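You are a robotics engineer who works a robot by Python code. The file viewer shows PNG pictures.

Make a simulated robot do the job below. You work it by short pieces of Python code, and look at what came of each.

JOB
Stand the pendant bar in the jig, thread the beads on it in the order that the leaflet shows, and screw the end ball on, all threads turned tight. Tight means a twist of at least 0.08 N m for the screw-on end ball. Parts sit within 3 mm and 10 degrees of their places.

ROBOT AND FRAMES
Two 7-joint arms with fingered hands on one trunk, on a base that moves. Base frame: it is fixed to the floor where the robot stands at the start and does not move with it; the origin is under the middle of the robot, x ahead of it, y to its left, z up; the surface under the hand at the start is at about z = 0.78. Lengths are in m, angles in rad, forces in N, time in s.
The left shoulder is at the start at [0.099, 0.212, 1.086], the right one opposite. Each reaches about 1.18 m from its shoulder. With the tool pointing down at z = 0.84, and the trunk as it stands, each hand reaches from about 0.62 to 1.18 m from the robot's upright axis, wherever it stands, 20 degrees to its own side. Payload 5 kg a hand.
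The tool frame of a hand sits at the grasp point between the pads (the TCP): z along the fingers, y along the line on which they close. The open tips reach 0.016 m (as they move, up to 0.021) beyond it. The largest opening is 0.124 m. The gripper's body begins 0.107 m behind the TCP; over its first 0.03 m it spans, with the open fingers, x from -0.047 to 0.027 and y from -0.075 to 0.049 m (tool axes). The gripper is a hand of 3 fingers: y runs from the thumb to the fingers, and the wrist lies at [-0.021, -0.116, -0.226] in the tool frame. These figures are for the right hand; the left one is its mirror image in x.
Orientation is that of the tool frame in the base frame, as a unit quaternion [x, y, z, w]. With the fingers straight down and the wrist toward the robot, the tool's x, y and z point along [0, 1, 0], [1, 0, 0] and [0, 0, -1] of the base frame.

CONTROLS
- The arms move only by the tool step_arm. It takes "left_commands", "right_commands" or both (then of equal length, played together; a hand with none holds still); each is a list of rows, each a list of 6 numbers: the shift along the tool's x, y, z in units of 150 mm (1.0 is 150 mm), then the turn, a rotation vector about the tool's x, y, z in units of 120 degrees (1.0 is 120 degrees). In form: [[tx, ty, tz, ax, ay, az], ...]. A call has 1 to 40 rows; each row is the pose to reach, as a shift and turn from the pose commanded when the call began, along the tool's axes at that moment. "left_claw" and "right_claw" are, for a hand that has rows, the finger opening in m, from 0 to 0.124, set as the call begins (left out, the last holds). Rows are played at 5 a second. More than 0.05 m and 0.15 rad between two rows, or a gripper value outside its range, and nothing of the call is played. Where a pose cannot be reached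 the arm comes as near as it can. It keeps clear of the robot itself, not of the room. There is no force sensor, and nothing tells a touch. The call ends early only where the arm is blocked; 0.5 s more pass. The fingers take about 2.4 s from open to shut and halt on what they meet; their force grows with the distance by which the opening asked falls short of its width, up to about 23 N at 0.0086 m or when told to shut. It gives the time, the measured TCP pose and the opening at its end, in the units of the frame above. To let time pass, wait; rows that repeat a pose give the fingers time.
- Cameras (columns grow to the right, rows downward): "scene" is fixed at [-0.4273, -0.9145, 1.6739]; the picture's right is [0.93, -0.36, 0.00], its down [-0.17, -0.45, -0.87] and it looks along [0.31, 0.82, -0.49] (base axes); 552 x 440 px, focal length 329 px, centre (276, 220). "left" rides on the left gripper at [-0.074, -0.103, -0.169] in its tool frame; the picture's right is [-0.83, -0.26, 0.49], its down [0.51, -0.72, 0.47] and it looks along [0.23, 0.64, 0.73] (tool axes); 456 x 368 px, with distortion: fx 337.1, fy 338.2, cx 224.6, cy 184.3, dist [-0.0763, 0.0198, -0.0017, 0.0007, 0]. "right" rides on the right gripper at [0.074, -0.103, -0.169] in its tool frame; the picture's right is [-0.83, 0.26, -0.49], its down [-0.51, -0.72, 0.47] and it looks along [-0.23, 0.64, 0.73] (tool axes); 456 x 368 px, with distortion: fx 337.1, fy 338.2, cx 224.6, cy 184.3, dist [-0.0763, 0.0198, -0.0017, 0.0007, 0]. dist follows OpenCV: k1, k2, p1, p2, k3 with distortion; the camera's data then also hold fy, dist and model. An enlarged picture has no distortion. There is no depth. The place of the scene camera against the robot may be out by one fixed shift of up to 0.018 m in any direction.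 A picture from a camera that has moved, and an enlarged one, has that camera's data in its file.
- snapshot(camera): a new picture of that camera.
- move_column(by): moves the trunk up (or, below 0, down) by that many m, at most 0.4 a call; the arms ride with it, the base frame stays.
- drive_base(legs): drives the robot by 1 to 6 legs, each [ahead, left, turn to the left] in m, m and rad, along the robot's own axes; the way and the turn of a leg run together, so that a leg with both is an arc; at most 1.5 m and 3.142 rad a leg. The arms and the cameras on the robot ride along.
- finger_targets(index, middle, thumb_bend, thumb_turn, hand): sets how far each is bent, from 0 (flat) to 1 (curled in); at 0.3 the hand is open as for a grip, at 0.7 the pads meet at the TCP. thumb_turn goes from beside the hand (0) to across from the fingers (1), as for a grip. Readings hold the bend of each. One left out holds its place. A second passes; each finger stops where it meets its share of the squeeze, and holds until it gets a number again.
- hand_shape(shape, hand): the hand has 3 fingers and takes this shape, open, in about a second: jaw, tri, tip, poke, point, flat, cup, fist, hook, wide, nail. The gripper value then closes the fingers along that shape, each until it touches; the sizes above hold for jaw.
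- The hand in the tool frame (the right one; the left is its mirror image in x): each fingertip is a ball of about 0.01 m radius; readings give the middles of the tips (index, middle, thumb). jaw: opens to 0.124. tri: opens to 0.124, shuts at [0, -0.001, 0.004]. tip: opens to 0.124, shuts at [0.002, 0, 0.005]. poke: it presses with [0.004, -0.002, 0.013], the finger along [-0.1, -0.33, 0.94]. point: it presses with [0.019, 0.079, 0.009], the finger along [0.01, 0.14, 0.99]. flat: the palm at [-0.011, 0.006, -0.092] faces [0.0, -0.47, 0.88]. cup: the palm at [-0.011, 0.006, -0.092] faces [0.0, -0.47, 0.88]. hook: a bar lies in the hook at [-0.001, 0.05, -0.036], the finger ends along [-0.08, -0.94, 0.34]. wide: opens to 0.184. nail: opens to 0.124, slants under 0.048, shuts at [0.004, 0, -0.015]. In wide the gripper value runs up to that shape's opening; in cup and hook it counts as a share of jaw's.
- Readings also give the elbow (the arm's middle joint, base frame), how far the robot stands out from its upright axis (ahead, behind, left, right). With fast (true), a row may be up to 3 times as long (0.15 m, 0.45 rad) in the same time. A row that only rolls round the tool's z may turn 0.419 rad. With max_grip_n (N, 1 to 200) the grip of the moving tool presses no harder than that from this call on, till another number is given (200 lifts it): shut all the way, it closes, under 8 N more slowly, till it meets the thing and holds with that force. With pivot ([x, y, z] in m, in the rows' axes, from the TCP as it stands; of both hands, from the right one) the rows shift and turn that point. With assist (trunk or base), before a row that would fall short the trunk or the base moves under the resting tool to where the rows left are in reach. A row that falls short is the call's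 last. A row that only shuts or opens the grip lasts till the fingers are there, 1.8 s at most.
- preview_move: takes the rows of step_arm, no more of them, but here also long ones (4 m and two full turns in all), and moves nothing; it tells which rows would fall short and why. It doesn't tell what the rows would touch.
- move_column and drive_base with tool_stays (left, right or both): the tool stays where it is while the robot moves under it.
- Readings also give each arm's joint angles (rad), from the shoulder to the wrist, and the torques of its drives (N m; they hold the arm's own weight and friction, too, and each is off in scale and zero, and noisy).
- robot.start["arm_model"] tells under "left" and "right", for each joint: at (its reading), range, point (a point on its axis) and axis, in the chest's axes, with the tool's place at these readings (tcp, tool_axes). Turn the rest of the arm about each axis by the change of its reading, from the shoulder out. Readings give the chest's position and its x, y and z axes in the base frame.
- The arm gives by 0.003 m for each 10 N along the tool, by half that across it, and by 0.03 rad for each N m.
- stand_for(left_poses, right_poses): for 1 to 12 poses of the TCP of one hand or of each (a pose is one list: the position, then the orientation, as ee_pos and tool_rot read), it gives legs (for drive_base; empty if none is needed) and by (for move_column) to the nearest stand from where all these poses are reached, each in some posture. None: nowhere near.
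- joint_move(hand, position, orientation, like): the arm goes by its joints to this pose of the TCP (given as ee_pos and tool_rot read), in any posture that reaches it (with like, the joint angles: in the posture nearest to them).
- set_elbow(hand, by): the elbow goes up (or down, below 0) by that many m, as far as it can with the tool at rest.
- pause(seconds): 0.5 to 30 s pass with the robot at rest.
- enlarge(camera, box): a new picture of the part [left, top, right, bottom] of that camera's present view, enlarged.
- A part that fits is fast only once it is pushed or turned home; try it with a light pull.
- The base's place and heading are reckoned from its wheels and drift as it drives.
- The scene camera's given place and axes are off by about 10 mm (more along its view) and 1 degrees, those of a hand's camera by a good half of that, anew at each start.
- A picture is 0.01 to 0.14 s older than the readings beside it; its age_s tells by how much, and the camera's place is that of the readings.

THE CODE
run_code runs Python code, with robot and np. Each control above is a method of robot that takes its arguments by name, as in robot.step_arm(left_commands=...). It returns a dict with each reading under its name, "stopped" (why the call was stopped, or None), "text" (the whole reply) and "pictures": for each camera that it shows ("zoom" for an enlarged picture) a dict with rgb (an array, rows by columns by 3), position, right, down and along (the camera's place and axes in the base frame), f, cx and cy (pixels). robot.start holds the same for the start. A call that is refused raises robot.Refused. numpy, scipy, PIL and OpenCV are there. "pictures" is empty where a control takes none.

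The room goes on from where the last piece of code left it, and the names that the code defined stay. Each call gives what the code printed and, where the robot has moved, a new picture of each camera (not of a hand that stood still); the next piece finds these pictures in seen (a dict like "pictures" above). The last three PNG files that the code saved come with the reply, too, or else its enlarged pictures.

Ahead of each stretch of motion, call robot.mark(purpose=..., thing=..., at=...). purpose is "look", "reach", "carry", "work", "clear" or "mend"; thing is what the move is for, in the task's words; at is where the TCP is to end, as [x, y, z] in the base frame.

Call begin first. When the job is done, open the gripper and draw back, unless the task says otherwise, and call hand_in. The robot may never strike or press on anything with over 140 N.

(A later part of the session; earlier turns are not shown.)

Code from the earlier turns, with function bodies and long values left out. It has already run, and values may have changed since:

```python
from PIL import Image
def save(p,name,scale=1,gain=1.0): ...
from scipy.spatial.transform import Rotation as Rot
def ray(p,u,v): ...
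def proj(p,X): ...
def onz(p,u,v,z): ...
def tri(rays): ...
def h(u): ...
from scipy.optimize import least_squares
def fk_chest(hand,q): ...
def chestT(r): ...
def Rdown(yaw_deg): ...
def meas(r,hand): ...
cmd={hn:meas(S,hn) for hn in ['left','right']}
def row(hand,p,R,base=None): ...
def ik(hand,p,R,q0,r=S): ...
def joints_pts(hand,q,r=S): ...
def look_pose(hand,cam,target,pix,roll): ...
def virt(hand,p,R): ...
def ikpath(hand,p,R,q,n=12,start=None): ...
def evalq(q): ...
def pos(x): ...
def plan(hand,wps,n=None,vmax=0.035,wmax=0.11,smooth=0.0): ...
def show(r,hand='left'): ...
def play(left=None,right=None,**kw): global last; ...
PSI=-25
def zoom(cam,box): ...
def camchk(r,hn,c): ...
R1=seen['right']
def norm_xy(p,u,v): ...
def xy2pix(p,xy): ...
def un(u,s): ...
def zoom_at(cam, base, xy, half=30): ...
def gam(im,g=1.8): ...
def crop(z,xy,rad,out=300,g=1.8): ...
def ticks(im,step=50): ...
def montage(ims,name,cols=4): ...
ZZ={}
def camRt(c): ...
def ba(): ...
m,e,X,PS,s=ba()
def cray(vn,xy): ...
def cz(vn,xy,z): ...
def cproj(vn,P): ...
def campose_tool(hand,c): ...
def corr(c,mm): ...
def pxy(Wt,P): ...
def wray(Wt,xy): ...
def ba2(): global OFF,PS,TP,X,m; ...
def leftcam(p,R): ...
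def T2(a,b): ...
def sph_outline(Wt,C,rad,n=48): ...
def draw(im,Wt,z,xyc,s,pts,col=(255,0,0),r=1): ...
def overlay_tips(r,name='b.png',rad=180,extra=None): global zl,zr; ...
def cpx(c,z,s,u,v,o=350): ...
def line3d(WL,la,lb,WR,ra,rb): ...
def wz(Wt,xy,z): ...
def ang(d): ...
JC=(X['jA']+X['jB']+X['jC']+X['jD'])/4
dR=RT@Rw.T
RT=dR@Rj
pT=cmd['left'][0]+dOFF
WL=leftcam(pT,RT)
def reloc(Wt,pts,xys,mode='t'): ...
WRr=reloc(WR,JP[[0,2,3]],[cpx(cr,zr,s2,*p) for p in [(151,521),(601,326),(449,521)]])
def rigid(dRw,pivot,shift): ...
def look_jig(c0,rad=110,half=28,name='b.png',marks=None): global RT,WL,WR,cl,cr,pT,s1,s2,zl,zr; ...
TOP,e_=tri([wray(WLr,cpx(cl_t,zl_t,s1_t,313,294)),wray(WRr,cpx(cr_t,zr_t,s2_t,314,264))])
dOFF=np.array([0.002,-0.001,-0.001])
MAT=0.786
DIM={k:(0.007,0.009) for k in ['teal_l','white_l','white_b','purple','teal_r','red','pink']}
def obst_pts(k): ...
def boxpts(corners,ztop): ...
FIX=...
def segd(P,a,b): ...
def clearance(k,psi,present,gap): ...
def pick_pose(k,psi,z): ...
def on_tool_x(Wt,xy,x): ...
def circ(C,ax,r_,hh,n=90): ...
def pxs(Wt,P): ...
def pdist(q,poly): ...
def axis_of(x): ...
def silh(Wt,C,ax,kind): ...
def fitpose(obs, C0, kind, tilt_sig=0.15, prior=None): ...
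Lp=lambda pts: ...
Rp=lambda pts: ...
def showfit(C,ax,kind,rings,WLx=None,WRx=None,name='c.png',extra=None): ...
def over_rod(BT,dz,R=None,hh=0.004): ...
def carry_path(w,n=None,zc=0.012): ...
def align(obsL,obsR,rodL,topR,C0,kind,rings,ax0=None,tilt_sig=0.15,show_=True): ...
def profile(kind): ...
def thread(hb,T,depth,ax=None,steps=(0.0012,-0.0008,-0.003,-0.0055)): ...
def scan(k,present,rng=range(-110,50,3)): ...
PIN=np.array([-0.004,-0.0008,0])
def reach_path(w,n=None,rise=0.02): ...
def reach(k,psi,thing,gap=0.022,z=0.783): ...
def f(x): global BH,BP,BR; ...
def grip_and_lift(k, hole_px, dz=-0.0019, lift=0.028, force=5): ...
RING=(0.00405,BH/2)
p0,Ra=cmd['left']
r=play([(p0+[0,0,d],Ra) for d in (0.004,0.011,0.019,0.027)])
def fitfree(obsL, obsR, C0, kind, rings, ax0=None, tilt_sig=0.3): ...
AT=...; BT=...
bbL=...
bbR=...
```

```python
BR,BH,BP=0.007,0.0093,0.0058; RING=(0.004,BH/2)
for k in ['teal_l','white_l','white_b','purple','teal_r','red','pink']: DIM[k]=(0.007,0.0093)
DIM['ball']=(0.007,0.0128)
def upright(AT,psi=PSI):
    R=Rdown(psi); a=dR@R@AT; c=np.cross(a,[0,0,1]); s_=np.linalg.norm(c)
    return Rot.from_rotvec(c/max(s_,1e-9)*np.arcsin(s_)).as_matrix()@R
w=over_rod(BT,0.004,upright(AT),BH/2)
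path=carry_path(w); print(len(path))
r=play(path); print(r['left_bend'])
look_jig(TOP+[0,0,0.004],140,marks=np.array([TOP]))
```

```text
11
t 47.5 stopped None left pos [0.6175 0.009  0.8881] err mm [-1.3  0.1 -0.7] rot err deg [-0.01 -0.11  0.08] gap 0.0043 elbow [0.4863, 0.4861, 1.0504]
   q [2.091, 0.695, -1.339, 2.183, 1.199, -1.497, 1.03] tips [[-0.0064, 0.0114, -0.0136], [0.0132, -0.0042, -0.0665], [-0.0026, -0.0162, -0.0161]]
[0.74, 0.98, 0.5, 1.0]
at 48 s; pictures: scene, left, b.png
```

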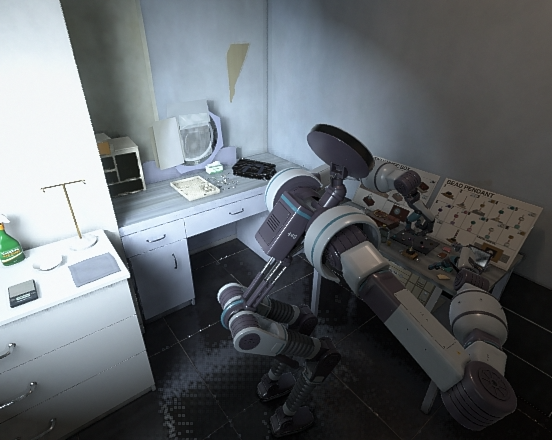

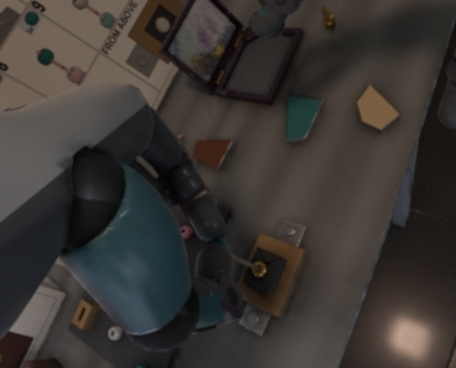

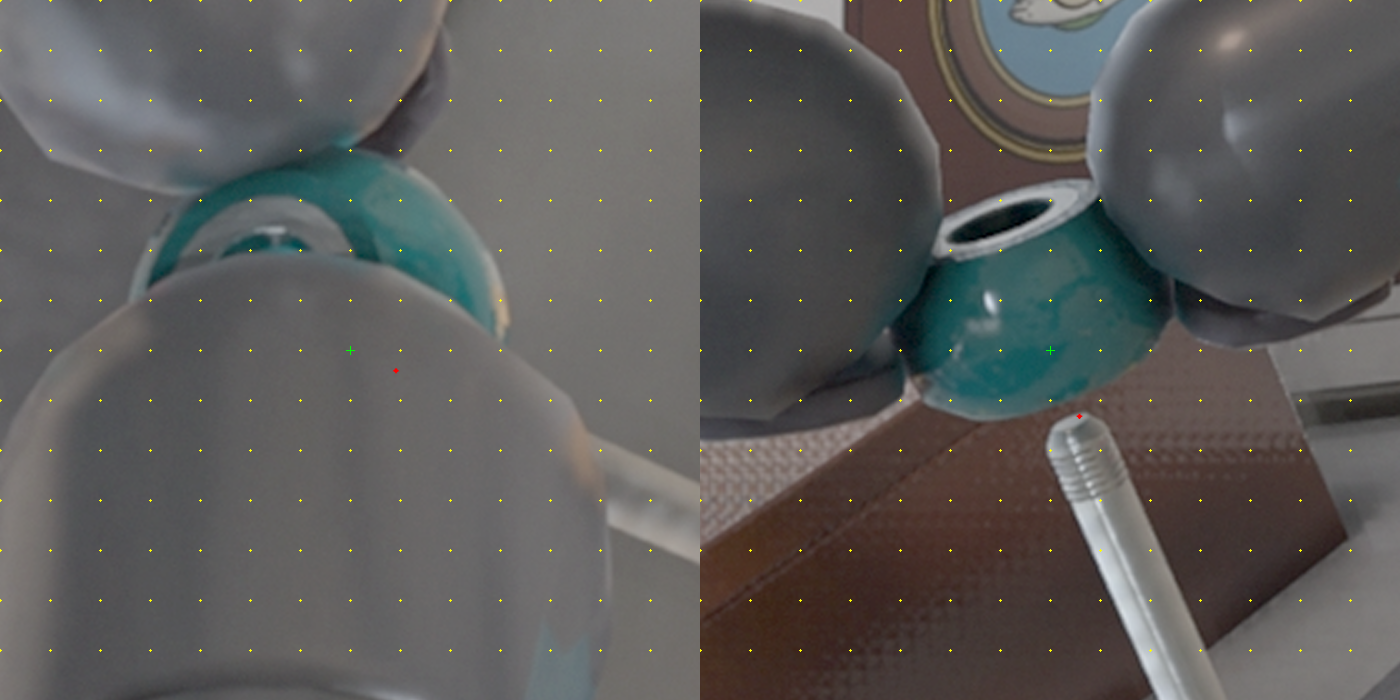

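```python
C,ax,hb,T=align([(RING,[(178,265),(215,220),(275,196),(325,215),(353,255)]),('sil',[(130,295),(152,238),(180,198),(375,153),(440,190),(490,255),(508,325)])],
   [(RING,[(938,240),(975,210),(1020,192),(1060,187),(1073,198),(1040,230),(990,253),(950,259)]),('sil',[(915,385),(950,412),(1000,420),(1060,406),(1120,375),(1165,325),(1090,181)])],
   [(610,484),(698,523)],(1076,420),TOP+[0,0,0.0085],'bead',[RING])
```

```text
rms 0.15 sd [0.12 0.12 0.08 0.02 0.02 0.13 0.06] left shift [ 0.65 -0.52] top-TOP [-0.23  0.06 -0.14]
hole bottom - rod top (mm) base [ 0.14 -0.95  2.7 ] tool [-0.85  0.03 -2.74] axis [-0.03  -0.013  0.999] tilt 1.9
at 48 s; pictures: c.png
```

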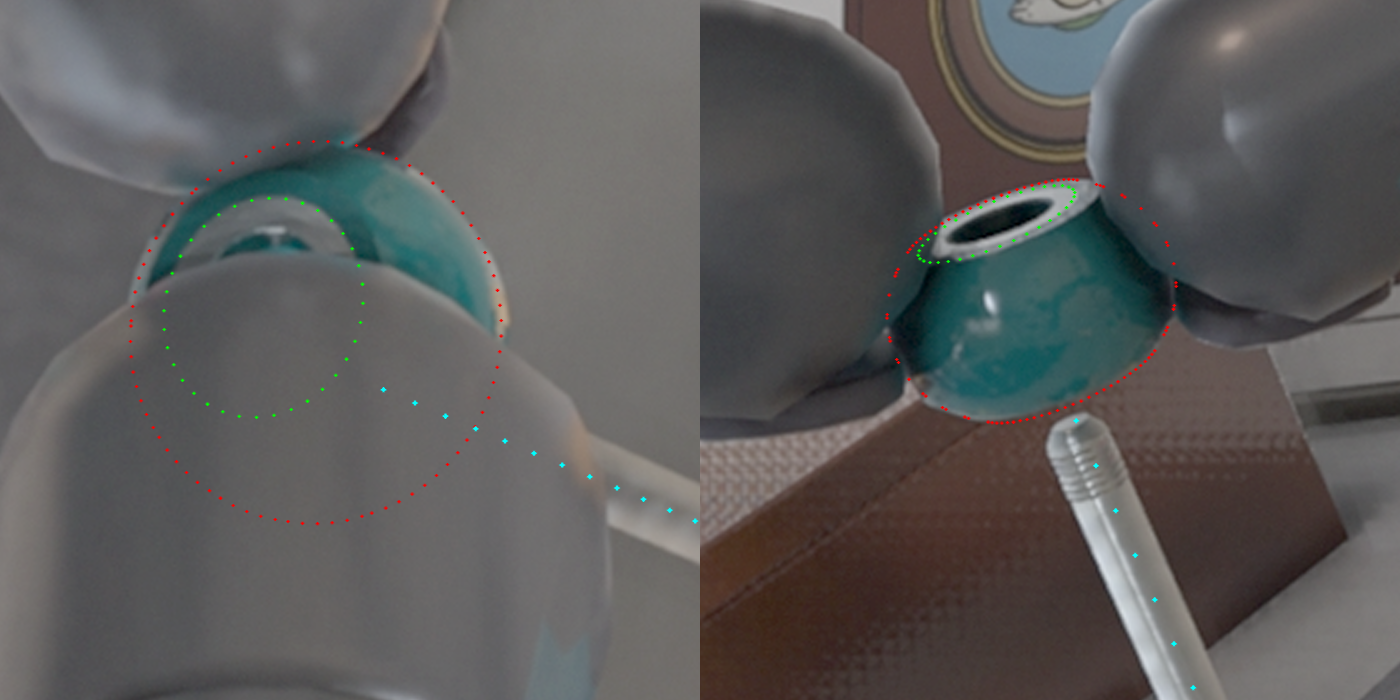

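```python
r=thread(hb,T,0.009,ax=(ax+[0,0,1])/np.linalg.norm(ax+[0,0,1]),steps=(0.0016,0.0,-0.0025,-0.0058))
look_jig(TOP+[0,0,-0.003],140,marks=np.array([TOP]))
```

```text
t 48.8 stopped None left pos [0.6193 0.0095 0.8758] err mm [ 0.7 -0.3 -1.3] rot err deg [ 0.04 -0.22  0.04] gap 0.0043 elbow [0.4843, 0.4933, 1.0405]
   q [2.07, 0.702, -1.342, 2.178, 1.19, -1.484, 1.021] tips [[-0.0064, 0.0114, -0.0136], [0.0132, -0.004, -0.065], [-0.0026, -0.0162, -0.0161]]
at 49 s; pictures: scene, left, b.png
```

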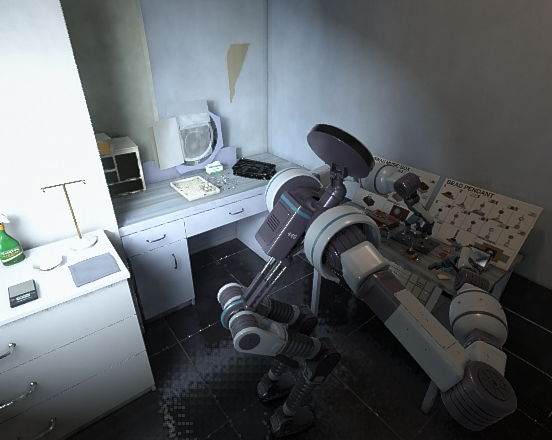

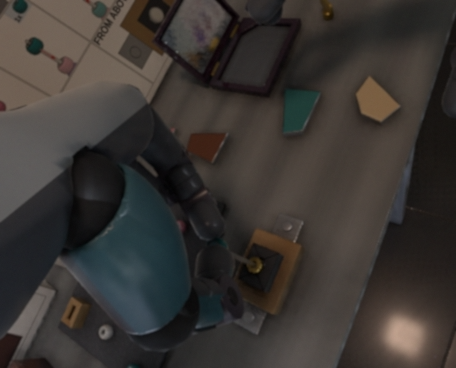

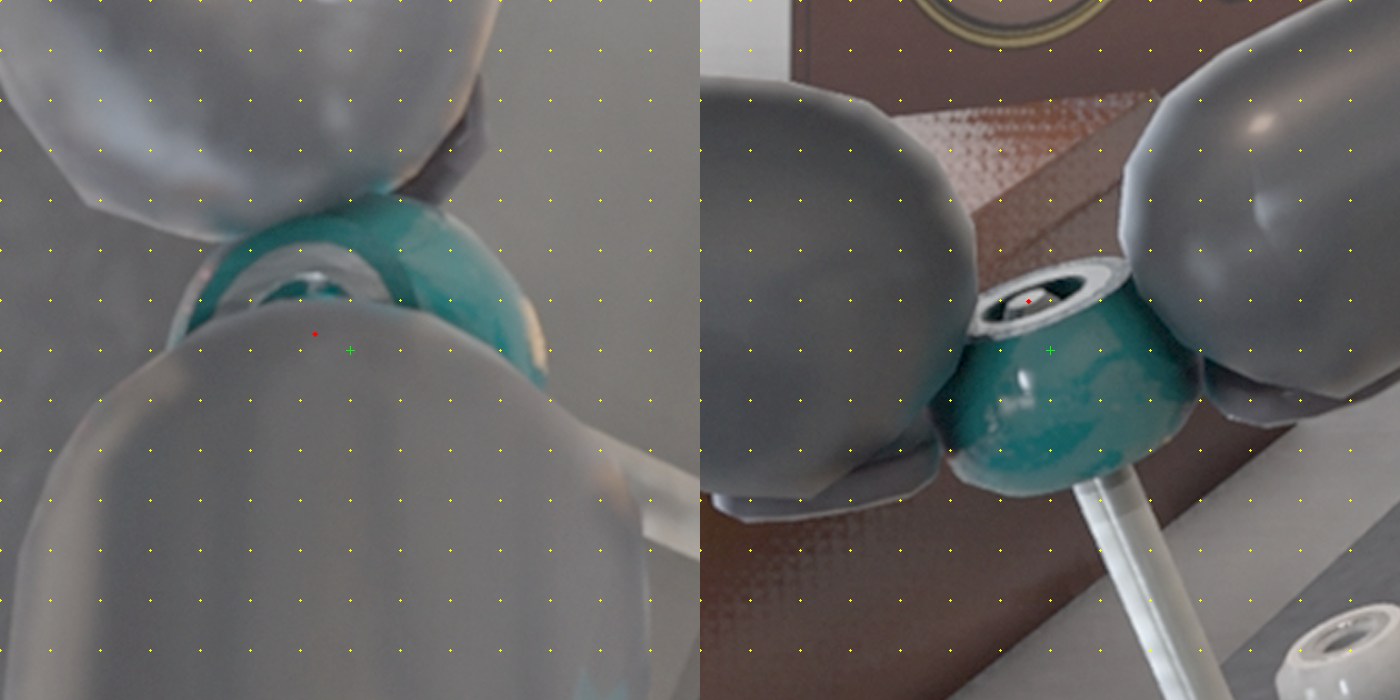

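```python
present=[k for k in DIM if k not in('gold_f','teal_r')]
def pose_clear(w,skip,gap=0.022):
    p,R=w; c=p+dOFF+R@np.array([-0.004,-0.0008,-0.0045]); g=gap/2
    caps=[((0,-g-.011,-.012),(0,-g-.040,-.022),.011),((-.004,-g-.04,-.022),(.004,-g-.04,-.022),.0135),((0,-g-.04,-.022),(0,-g-.052,-.065),.014),((0,-g-.052,-.065),(0,-.05,-.11),.02),
          ((0,g+.0093,-.0105),(0,g+.031,-.021),.0093),((-.004,g+.031,-.021),(.004,g+.031,-.021),.0105),((0,g+.031,-.021),(0,g+.05,-.048),.012),((0.0,g+.05,-.048),(0.02,.04,-.1),.013),((.02,.045,-.048),(.02,.005,-.04),.012),
          ((.014,.02,-.12),(.025,-.116,-.222),.045),((.025,-.116,-.222),(.025,-.116,-.223),.07),((-.07,-.102,-.165),(-.07,-.102,-.166),.025)]
    best=(9,'')
    for n,P in [(n,obst_pts(n)) for n in present if n!=skip]+list(FIX.items()):
        Pt=(P-c)@R
        best=min(best,(min((segd(Pt,np.array(a),np.array(b))-rd).min() for a,b,rd in caps),n))
    return best
def path_clear(path,skip,gap=0.022): return [(int(round(c[0]*1000)),c[1][:4]) for c in (pose_clear(w,skip,gap) for w in path)]
def release(thing,gap=0.022):
    robot.mark(purpose='clear',thing=thing,at=list(map(float,cmd['left'][0])))
    return play([cmd['left']],left_claw=gap)
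def stack_pic(name='c.png'):
    c=pxy(WRr,JC+[0,0,0.042]); z=zoom_at('right',R1,c,62); b,_=crop(z,c,180,700,1.7); Image.fromarray(b).save(name)
def reach(k,psi,thing,z=0.783,minc=0.0,claw=None):
    w=pick_pose(k,psi,z); path=reach_path(w)
    pc=path_clear(path,k); print('clearance',pc)
    if min(c[0] for c in pc)<minc: return
    pv=robot.preview_move(left_commands=[row('left',*x) for x in path])
    if 'every row is in reach' not in pv['text']: print(pv['text']); return
    robot.mark(purpose='reach',thing=thing,at=list(map(float,w[0])))
    r=play(path) if claw is None else play(path,left_claw=claw)
    look_jig(X[k]+[0,0,0.003],140)
    return r
release('teal bead (step 4)'); stack_pic('a.png')
r=reach('white_l',-41,'white bead (step 5)')
```

```text
t 50.4 stopped None left pos [0.6194 0.0095 0.8761] err mm [ 0.8 -0.3 -1. ] rot err deg [ 0.04 -0.22  0.04] gap 0.0205 elbow [0.4843, 0.4933, 1.0405]
   q [2.072, 0.702, -1.342, 2.178, 1.19, -1.484, 1.021] tips [[-0.0052, 0.021, -0.0139], [0.0134, -0.0035, -0.0574], [-0.0031, -0.0216, -0.0164]]
clearance [(11, 'jig'), (20, 'jig'), (24, 'jig'), (45, 'jig'), (76, 'jig'), (63, 'dome'), (47, 'dome'), (38, 'dome'), (29, 'box'), (18, 'box'), (16, 'box'), (15, 'box')]
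t 53.1 stopped None left pos [0.7069 0.1607 0.7839] err mm [ 0.7 -0.3 -0.1] rot err deg [ 0.05 -0.1   0.18] gap 0.0204 elbow [0.3625, 0.6058, 0.9977]
   q [1.861, 1.028, -1.323, 2.047, 1.19, -0.99, 0.339] tips [[-0.0052, 0.021, -0.0139], [0.0134, -0.0035, -0.0574], [-0.0031, -0.0216, -0.0164]]
at 53 s; pictures: scene, left, a.png, b.png
```

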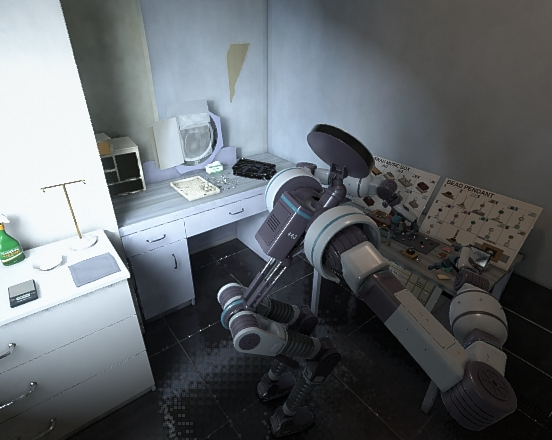

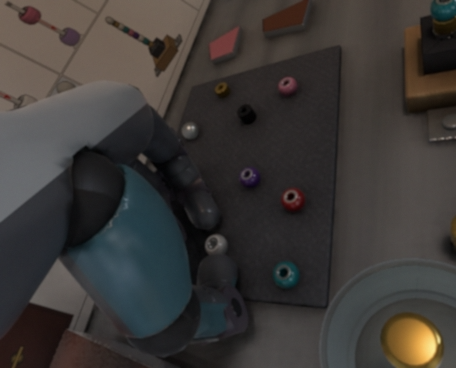

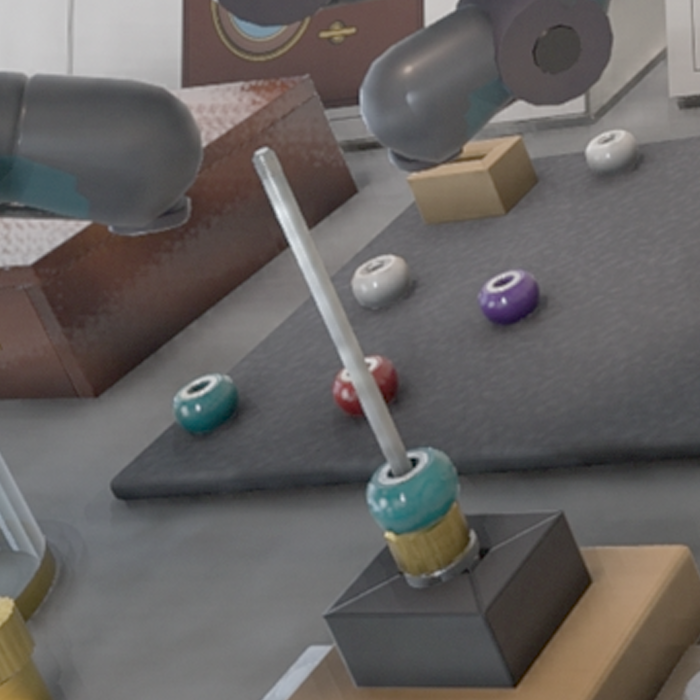

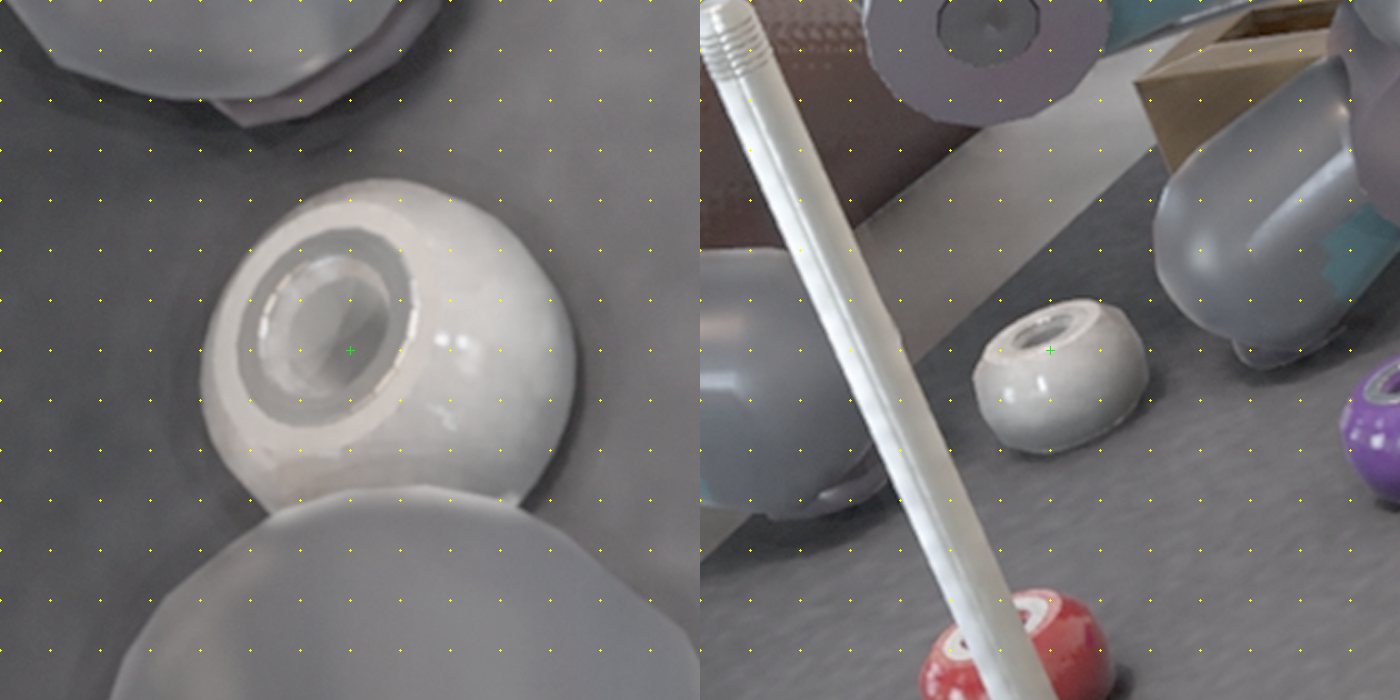

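```python
Ldome=seen['left']; WLdome=WL
def grip(k,hole_px,dz=-0.0019,force=5):
    P=wz(WL,Lp([hole_px])[0],MAT+DIM[k][1]); e=RT.T@(P-pT)-PIN; e[2]=0
    print('offset in pinch mm',(e*1000).round(2))
    p0,Ra=cmd['left']; w=(p0+[0,0,dz]+Ra@e,Ra)
    play([w]); play([w],left_claw=0.0,max_grip_n=force)
def lift(k,thing):
    robot.mark(purpose='carry',thing=thing,at=[0.62,0.01,0.878])
    p0,Ra=cmd['left']
    r=play([(p0+[0,0,d],Ra) for d in (0.004,0.011,0.019,0.027)])
    look_jig(X[k]+[0,0,0.03],140)
grip('white_l',(327,329)); lift('white_l','white bead (step 5)')
```

```text
offset in pinch mm [-0.14  0.07  0.  ]
t 53.5 stopped None left pos [0.708  0.1614 0.7817] err mm [ 1.8  0.5 -0.4] rot err deg [ 0.05 -0.1   0.18] gap 0.021 elbow [0.3648, 0.6071, 1.0009]
   q [1.857, 1.028, -1.325, 2.047, 1.187, -0.988, 0.339] tips [[-0.0052, 0.021, -0.0139], [0.0134, -0.0035, -0.0574], [-0.0031, -0.0216, -0.0164]]
t 55.0 stopped None left pos [0.7078 0.1615 0.7814] err mm [ 1.6  0.6 -0.7] rot err deg [ 0.05 -0.1   0.18] gap 0.0064 elbow [0.3648, 0.6071, 1.0009]
   q [1.857, 1.028, -1.325, 2.047, 1.187, -0.988, 0.339] tips [[-0.0063, 0.0116, -0.0143], [0.0132, -0.0037, -0.064], [-0.0033, -0.0154, -0.0179]]
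t 56.3 stopped None left pos [0.7051 0.1608 0.8085] err mm [-1.1 -0.1 -0.6] rot err deg [ 0.2  -0.16  0.18] gap 0.006 elbow [0.3613, 0.6082, 1.0127]
   q [1.887, 1.03, -1.311, 2.056, 1.22, -1.019, 0.337] tips [[-0.0063, 0.0116, -0.0143], [0.0116, -0.003, -0.0691], [-0.0033, -0.0158, -0.0172]]
at 56 s; pictures: scene, left, b.png
```

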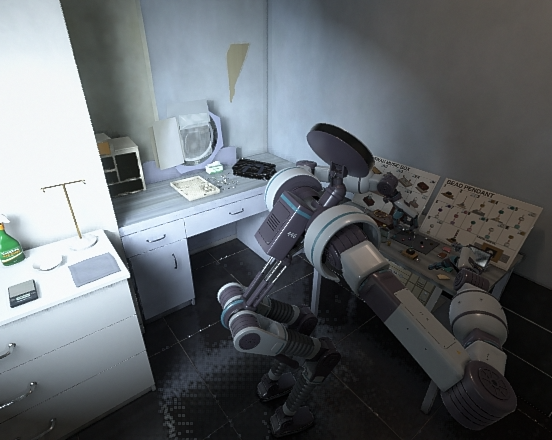

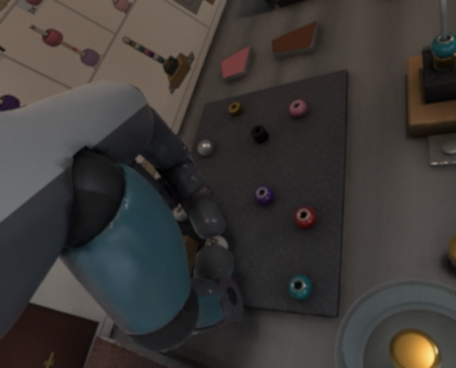

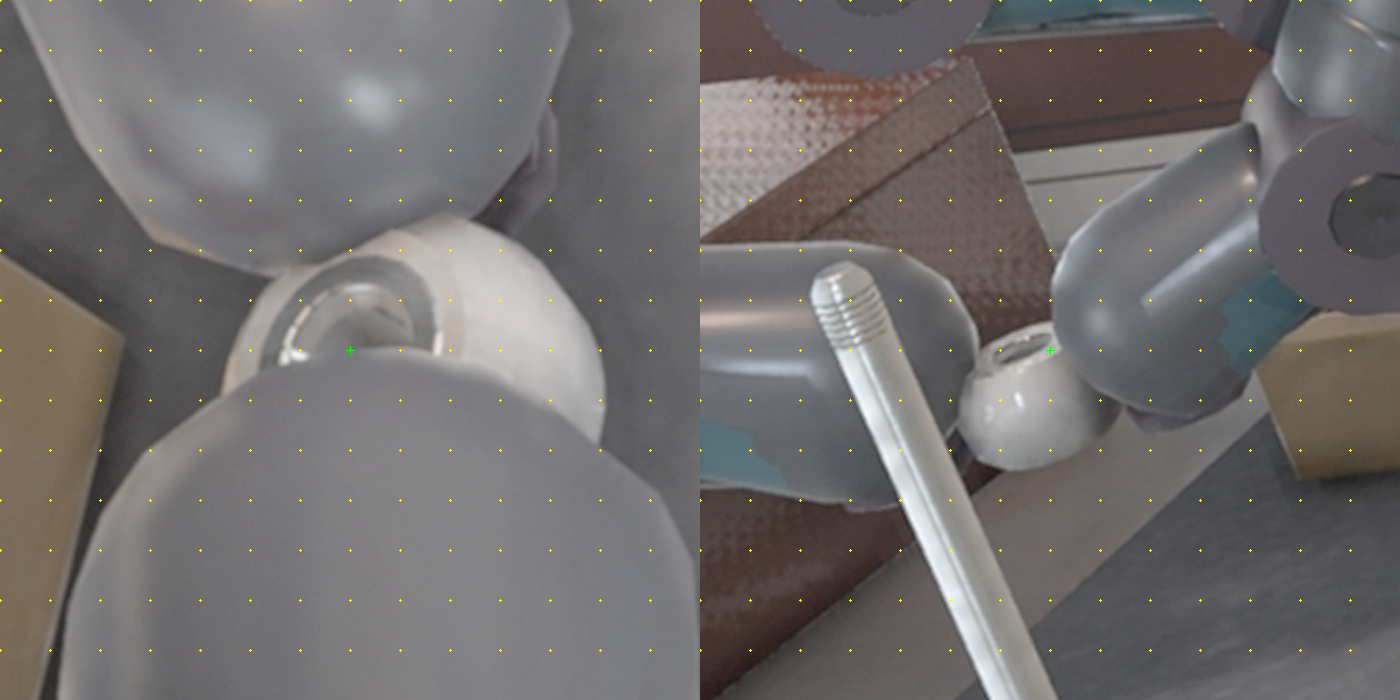

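```python
BT,AT=fitfree([(RING,[(261,360),(280,305),(320,268),(370,253),(420,275),(441,325),(441,352)]),('sil',[(222,393),(238,330),(275,277),(470,222),(540,262),(590,330),(605,390),(600,440)])],
  [(RING,[(985,368),(992,349),(1020,334),(1045,331),(1030,363),(1003,372)]),('sil',[(959,410),(972,452),(1015,470),(1060,462),(1105,432),(1040,322),(1000,337)])],X['white_l']+[0,0,0.025],'bead',[RING])
def carry(BT,AT,hh=None,dz=0.004):
    w=over_rod(BT,dz,upright(AT),hh or BH/2); path=carry_path(w); pc=path_clear(path,None,0.008); print(pc)
    r=play(path)
    look_jig(TOP+[0,0,0.004],140,marks=np.array([TOP]))
present.remove('white_l')
if np.degrees(np.arccos(-AT[2]))<15: carry(BT,AT)
```

```text
rms 0.20 sd [0.36 0.65 0.26 0.03 0.03 0.63 0.69 0.79] shift [-0.14 -0.1  -1.06] BT [-0.0047 -0.0027 -0.01  ] AT [-0.0079  0.0245 -0.9997] tilt 1.5
[(29, 'box'), (37, 'dome'), (40, 'dome'), (51, 'dome'), (63, 'dome'), (68, 'jig'), (41, 'jig'), (20, 'jig'), (12, 'jig'), (8, 'jig')]
t 58.8 stopped None left pos [0.6225 0.0081 0.888 ] err mm [ 1.7 -0.9 -0.7] rot err deg [-0.12  0.1  -0.07] gap 0.006 elbow [0.4663, 0.5131, 1.0269]
   q [2.028, 0.75, -1.316, 2.299, 0.976, -1.431, 1.084] tips [[-0.0063, 0.0116, -0.0143], [0.0116, -0.003, -0.0691], [-0.0033, -0.0158, -0.0172]]
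at 59 s; pictures: scene, left, c.png, b.png
```

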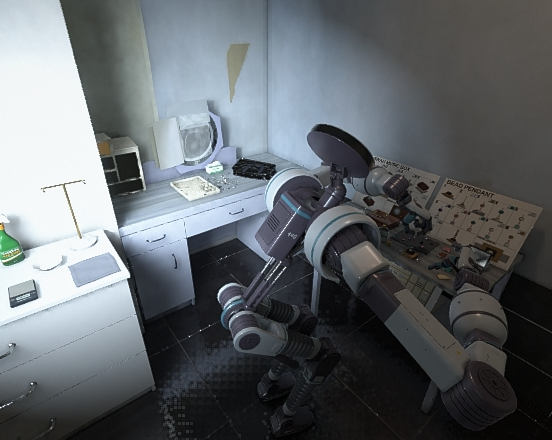

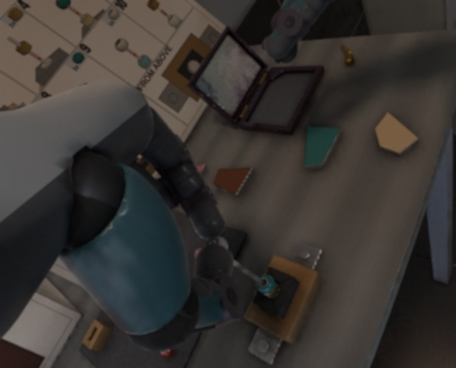

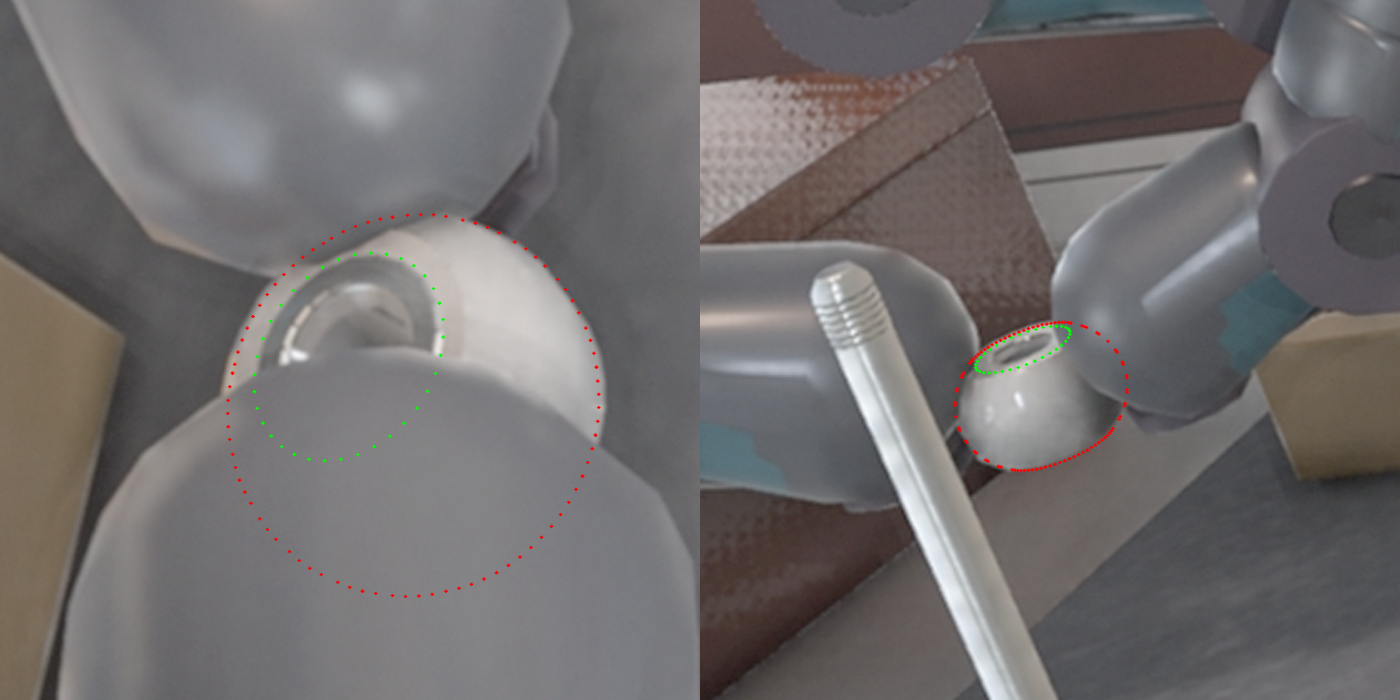

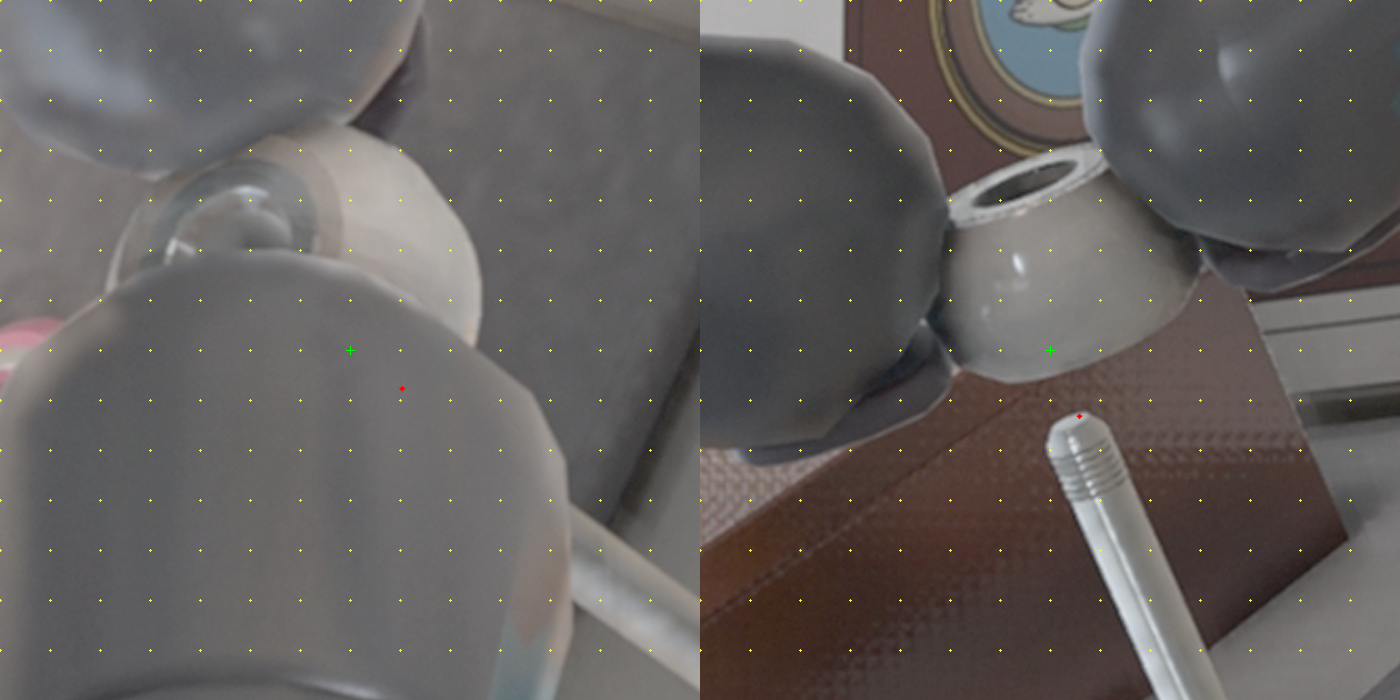

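```python
C,ax,hb,T=align([(RING,[(140,266),(158,210),(198,172),(248,158),(297,180),(317,225),(316,252)]),('sil',[(106,290),(120,230),(158,180),(345,124),(410,158),(462,220),(481,285),(475,345)])],
   [(RING,[(950,212),(985,180),(1035,158),(1080,149),(1095,160),(1060,192),(1010,216),(965,226)]),('sil',[(935,335),(960,368),(1015,383),(1070,372),(1130,345),(1180,308),(1202,270),(1095,144)])],
   [(575,551),(698,637)],(1076,418),TOP+[0,0,0.0085],'bead',[RING])
def half(ax): a=ax+np.array([0,0,1.]); return a/np.linalg.norm(a)
if np.linalg.norm((hb-T)[:2])<0.002:
    r=thread(hb,T,0.009,ax=half(ax),steps=(0.002,0.0,-0.0025,-0.0058))
    look_jig(TOP+[0,0,-0.003],140,marks=np.array([TOP]))
```

```text
rms 0.16 sd [0.12 0.1  0.07 0.02 0.02 0.09 0.07] left shift [-0.22 -1.59] top-TOP [-0.18  0.07 -0.05]
hole bottom - rod top (mm) base [ 2.24 -1.27  3.71] tool [-0.23  2.65 -3.64] axis [-0.046  0.03   0.998] tilt 3.1
at 59 s; pictures: c.png
```

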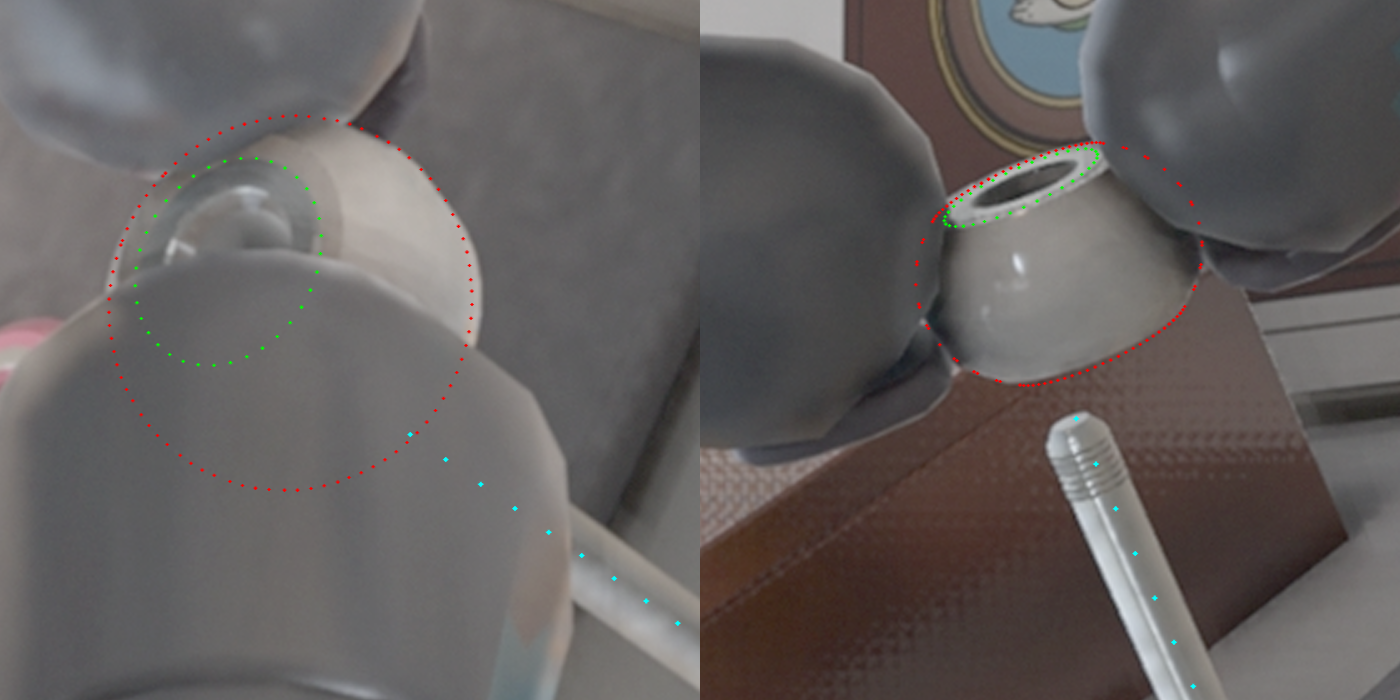

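```python
r=thread(hb,T,0.009,ax=half(ax),steps=(0.0026,0.0012,-0.0004,-0.0028,-0.006))
look_jig(TOP+[0,0,-0.003],140,marks=np.array([TOP]))
```

```text
t 60.4 stopped None left pos [0.62   0.0098 0.8758] err mm [ 1.6 -0.6 -0.2] rot err deg [ 0.02 -0.03 -0.07] gap 0.006 elbow [0.4679, 0.5114, 1.0243]
   q [2.016, 0.747, -1.325, 2.292, 0.977, -1.438, 1.077] tips [[-0.0063, 0.0116, -0.0143], [0.0116, -0.003, -0.0691], [-0.0033, -0.0158, -0.0172]]
at 60 s; pictures: scene, left, b.png
```

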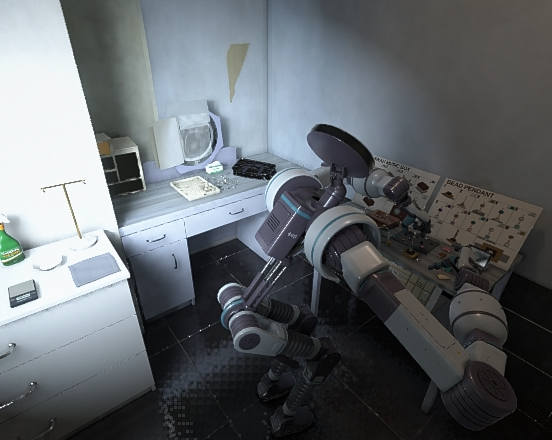

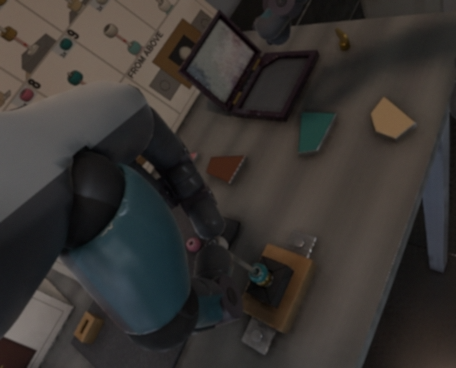

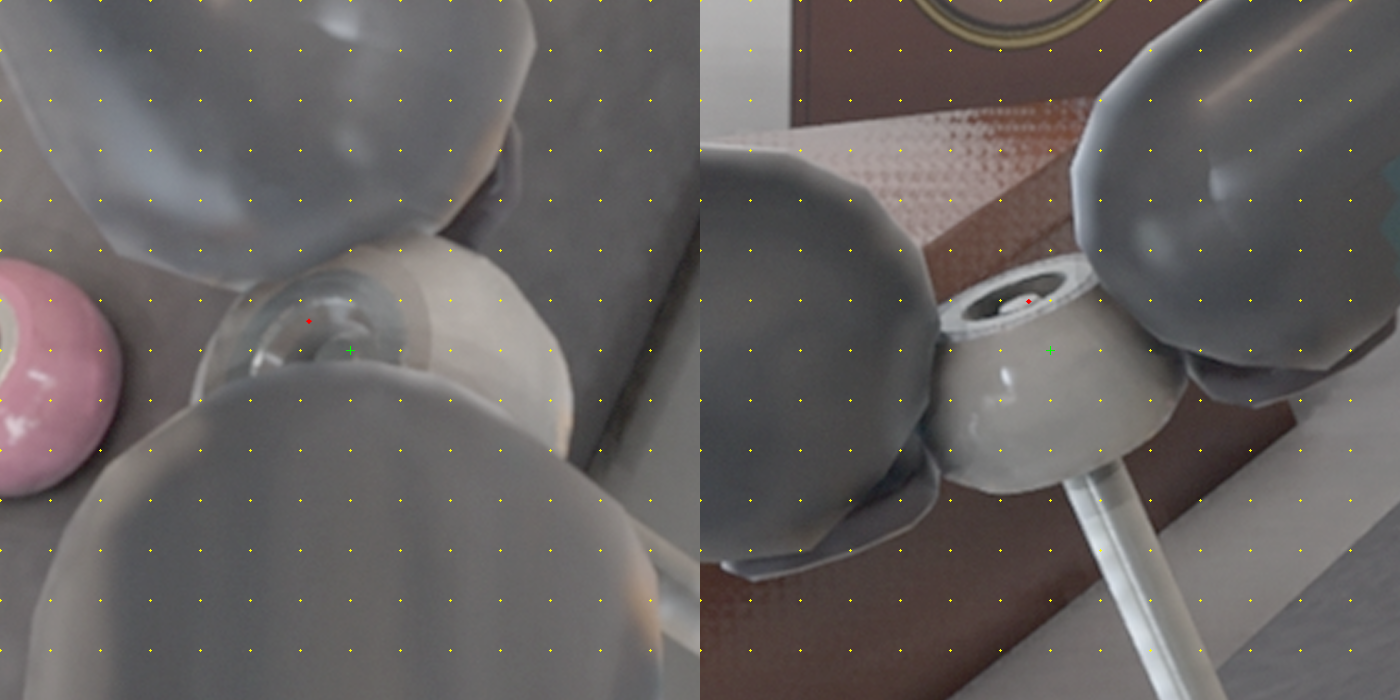

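```python
release('white bead (step 5)'); stack_pic('a.png')
print([(p,round(float(clearance('purple',p,present,0.022)[0])*1000,1),clearance('purple',p,present,0.022)[1]) for p in range(-90,-30,4)])
print([(p,round(float(clearance('pink',p,[k for k in present if k!='purple'],0.022)[0])*1000,1)) for p in range(-50,-10,5)])
```

```text
t 61.7 stopped None left pos [0.6199 0.0099 0.8759] err mm [ 1.5 -0.5 -0.1] rot err deg [ 0.02 -0.03 -0.07] gap 0.0206 elbow [0.4679, 0.5114, 1.0243]
   q [2.016, 0.747, -1.325, 2.292, 0.977, -1.438, 1.077] tips [[-0.0051, 0.0209, -0.0144], [0.013, -0.003, -0.0572], [-0.0038, -0.0219, -0.0163]]
[(-90, 12.5, 'black'), (-86, 10.0, 'black'), (-82, 7.8, 'black'), (-78, 6.0, 'black'), (-74, 4.6, 'black'), (-70, 3.4, 'black'), (-66, 2.4, 'black'), (-62, 1.6, 'black'), (-58, 1.5, 'black'), (-54, 1.8, 'black'), (-50, 2.7, 'black'), (-46, 3.7, 'black'), (-42, 3.6, 'red'), (-38, 1.9, 'red'), (-34, 0.3, 'red')]
[(-50, 20.2), (-45, 19.6), (-40, 19.1), (-35, 18.8), (-30, 18.6), (-25, 16.7), (-20, 14.1), (-15, 11.9)]
at 62 s; pictures: scene, left, a.png
```

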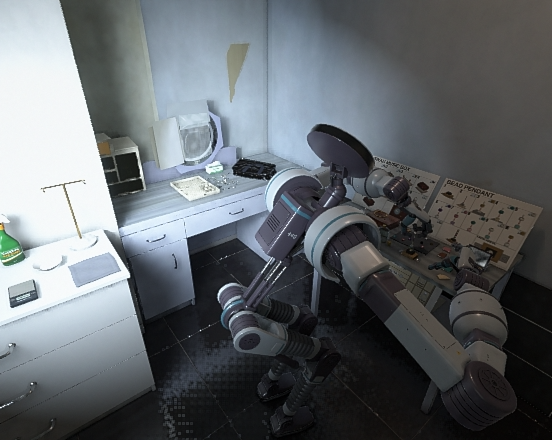

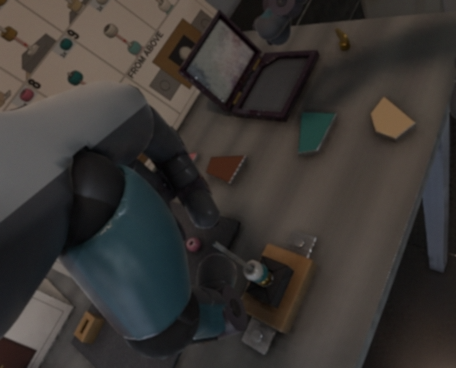

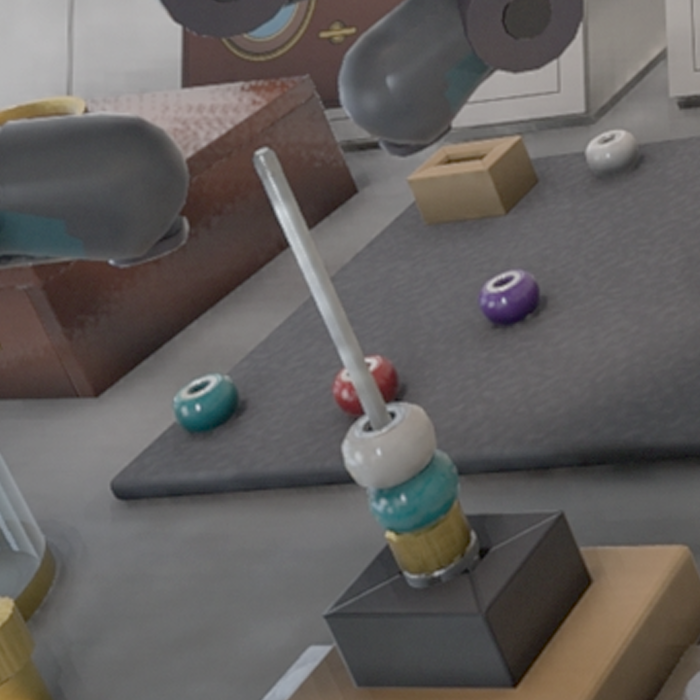

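```python
r=reach('purple',-44,'purple bead (step 6)')
```

```text
clearance [(12, 'jig'), (20, 'jig'), (23, 'jig'), (45, 'jig'), (77, 'jig'), (69, 'dome'), (51, 'dome'), (37, 'red'), (19, 'red'), (8, 'red'), (5, 'red')]
t 64.3 stopped None left pos [0.7088 0.1101 0.7827] err mm [ 0.9 -1.3 -1.3] rot err deg [ 0.04 -0.11  0.05] gap 0.022 elbow [0.3967, 0.575, 0.9907]
   q [1.876, 0.937, -1.344, 2.033, 1.166, -1.009, 0.36] tips [[-0.0051, 0.0209, -0.0144], [0.013, -0.003, -0.0572], [-0.0038, -0.0219, -0.0163]]
at 64 s; pictures: scene, left, b.png
```

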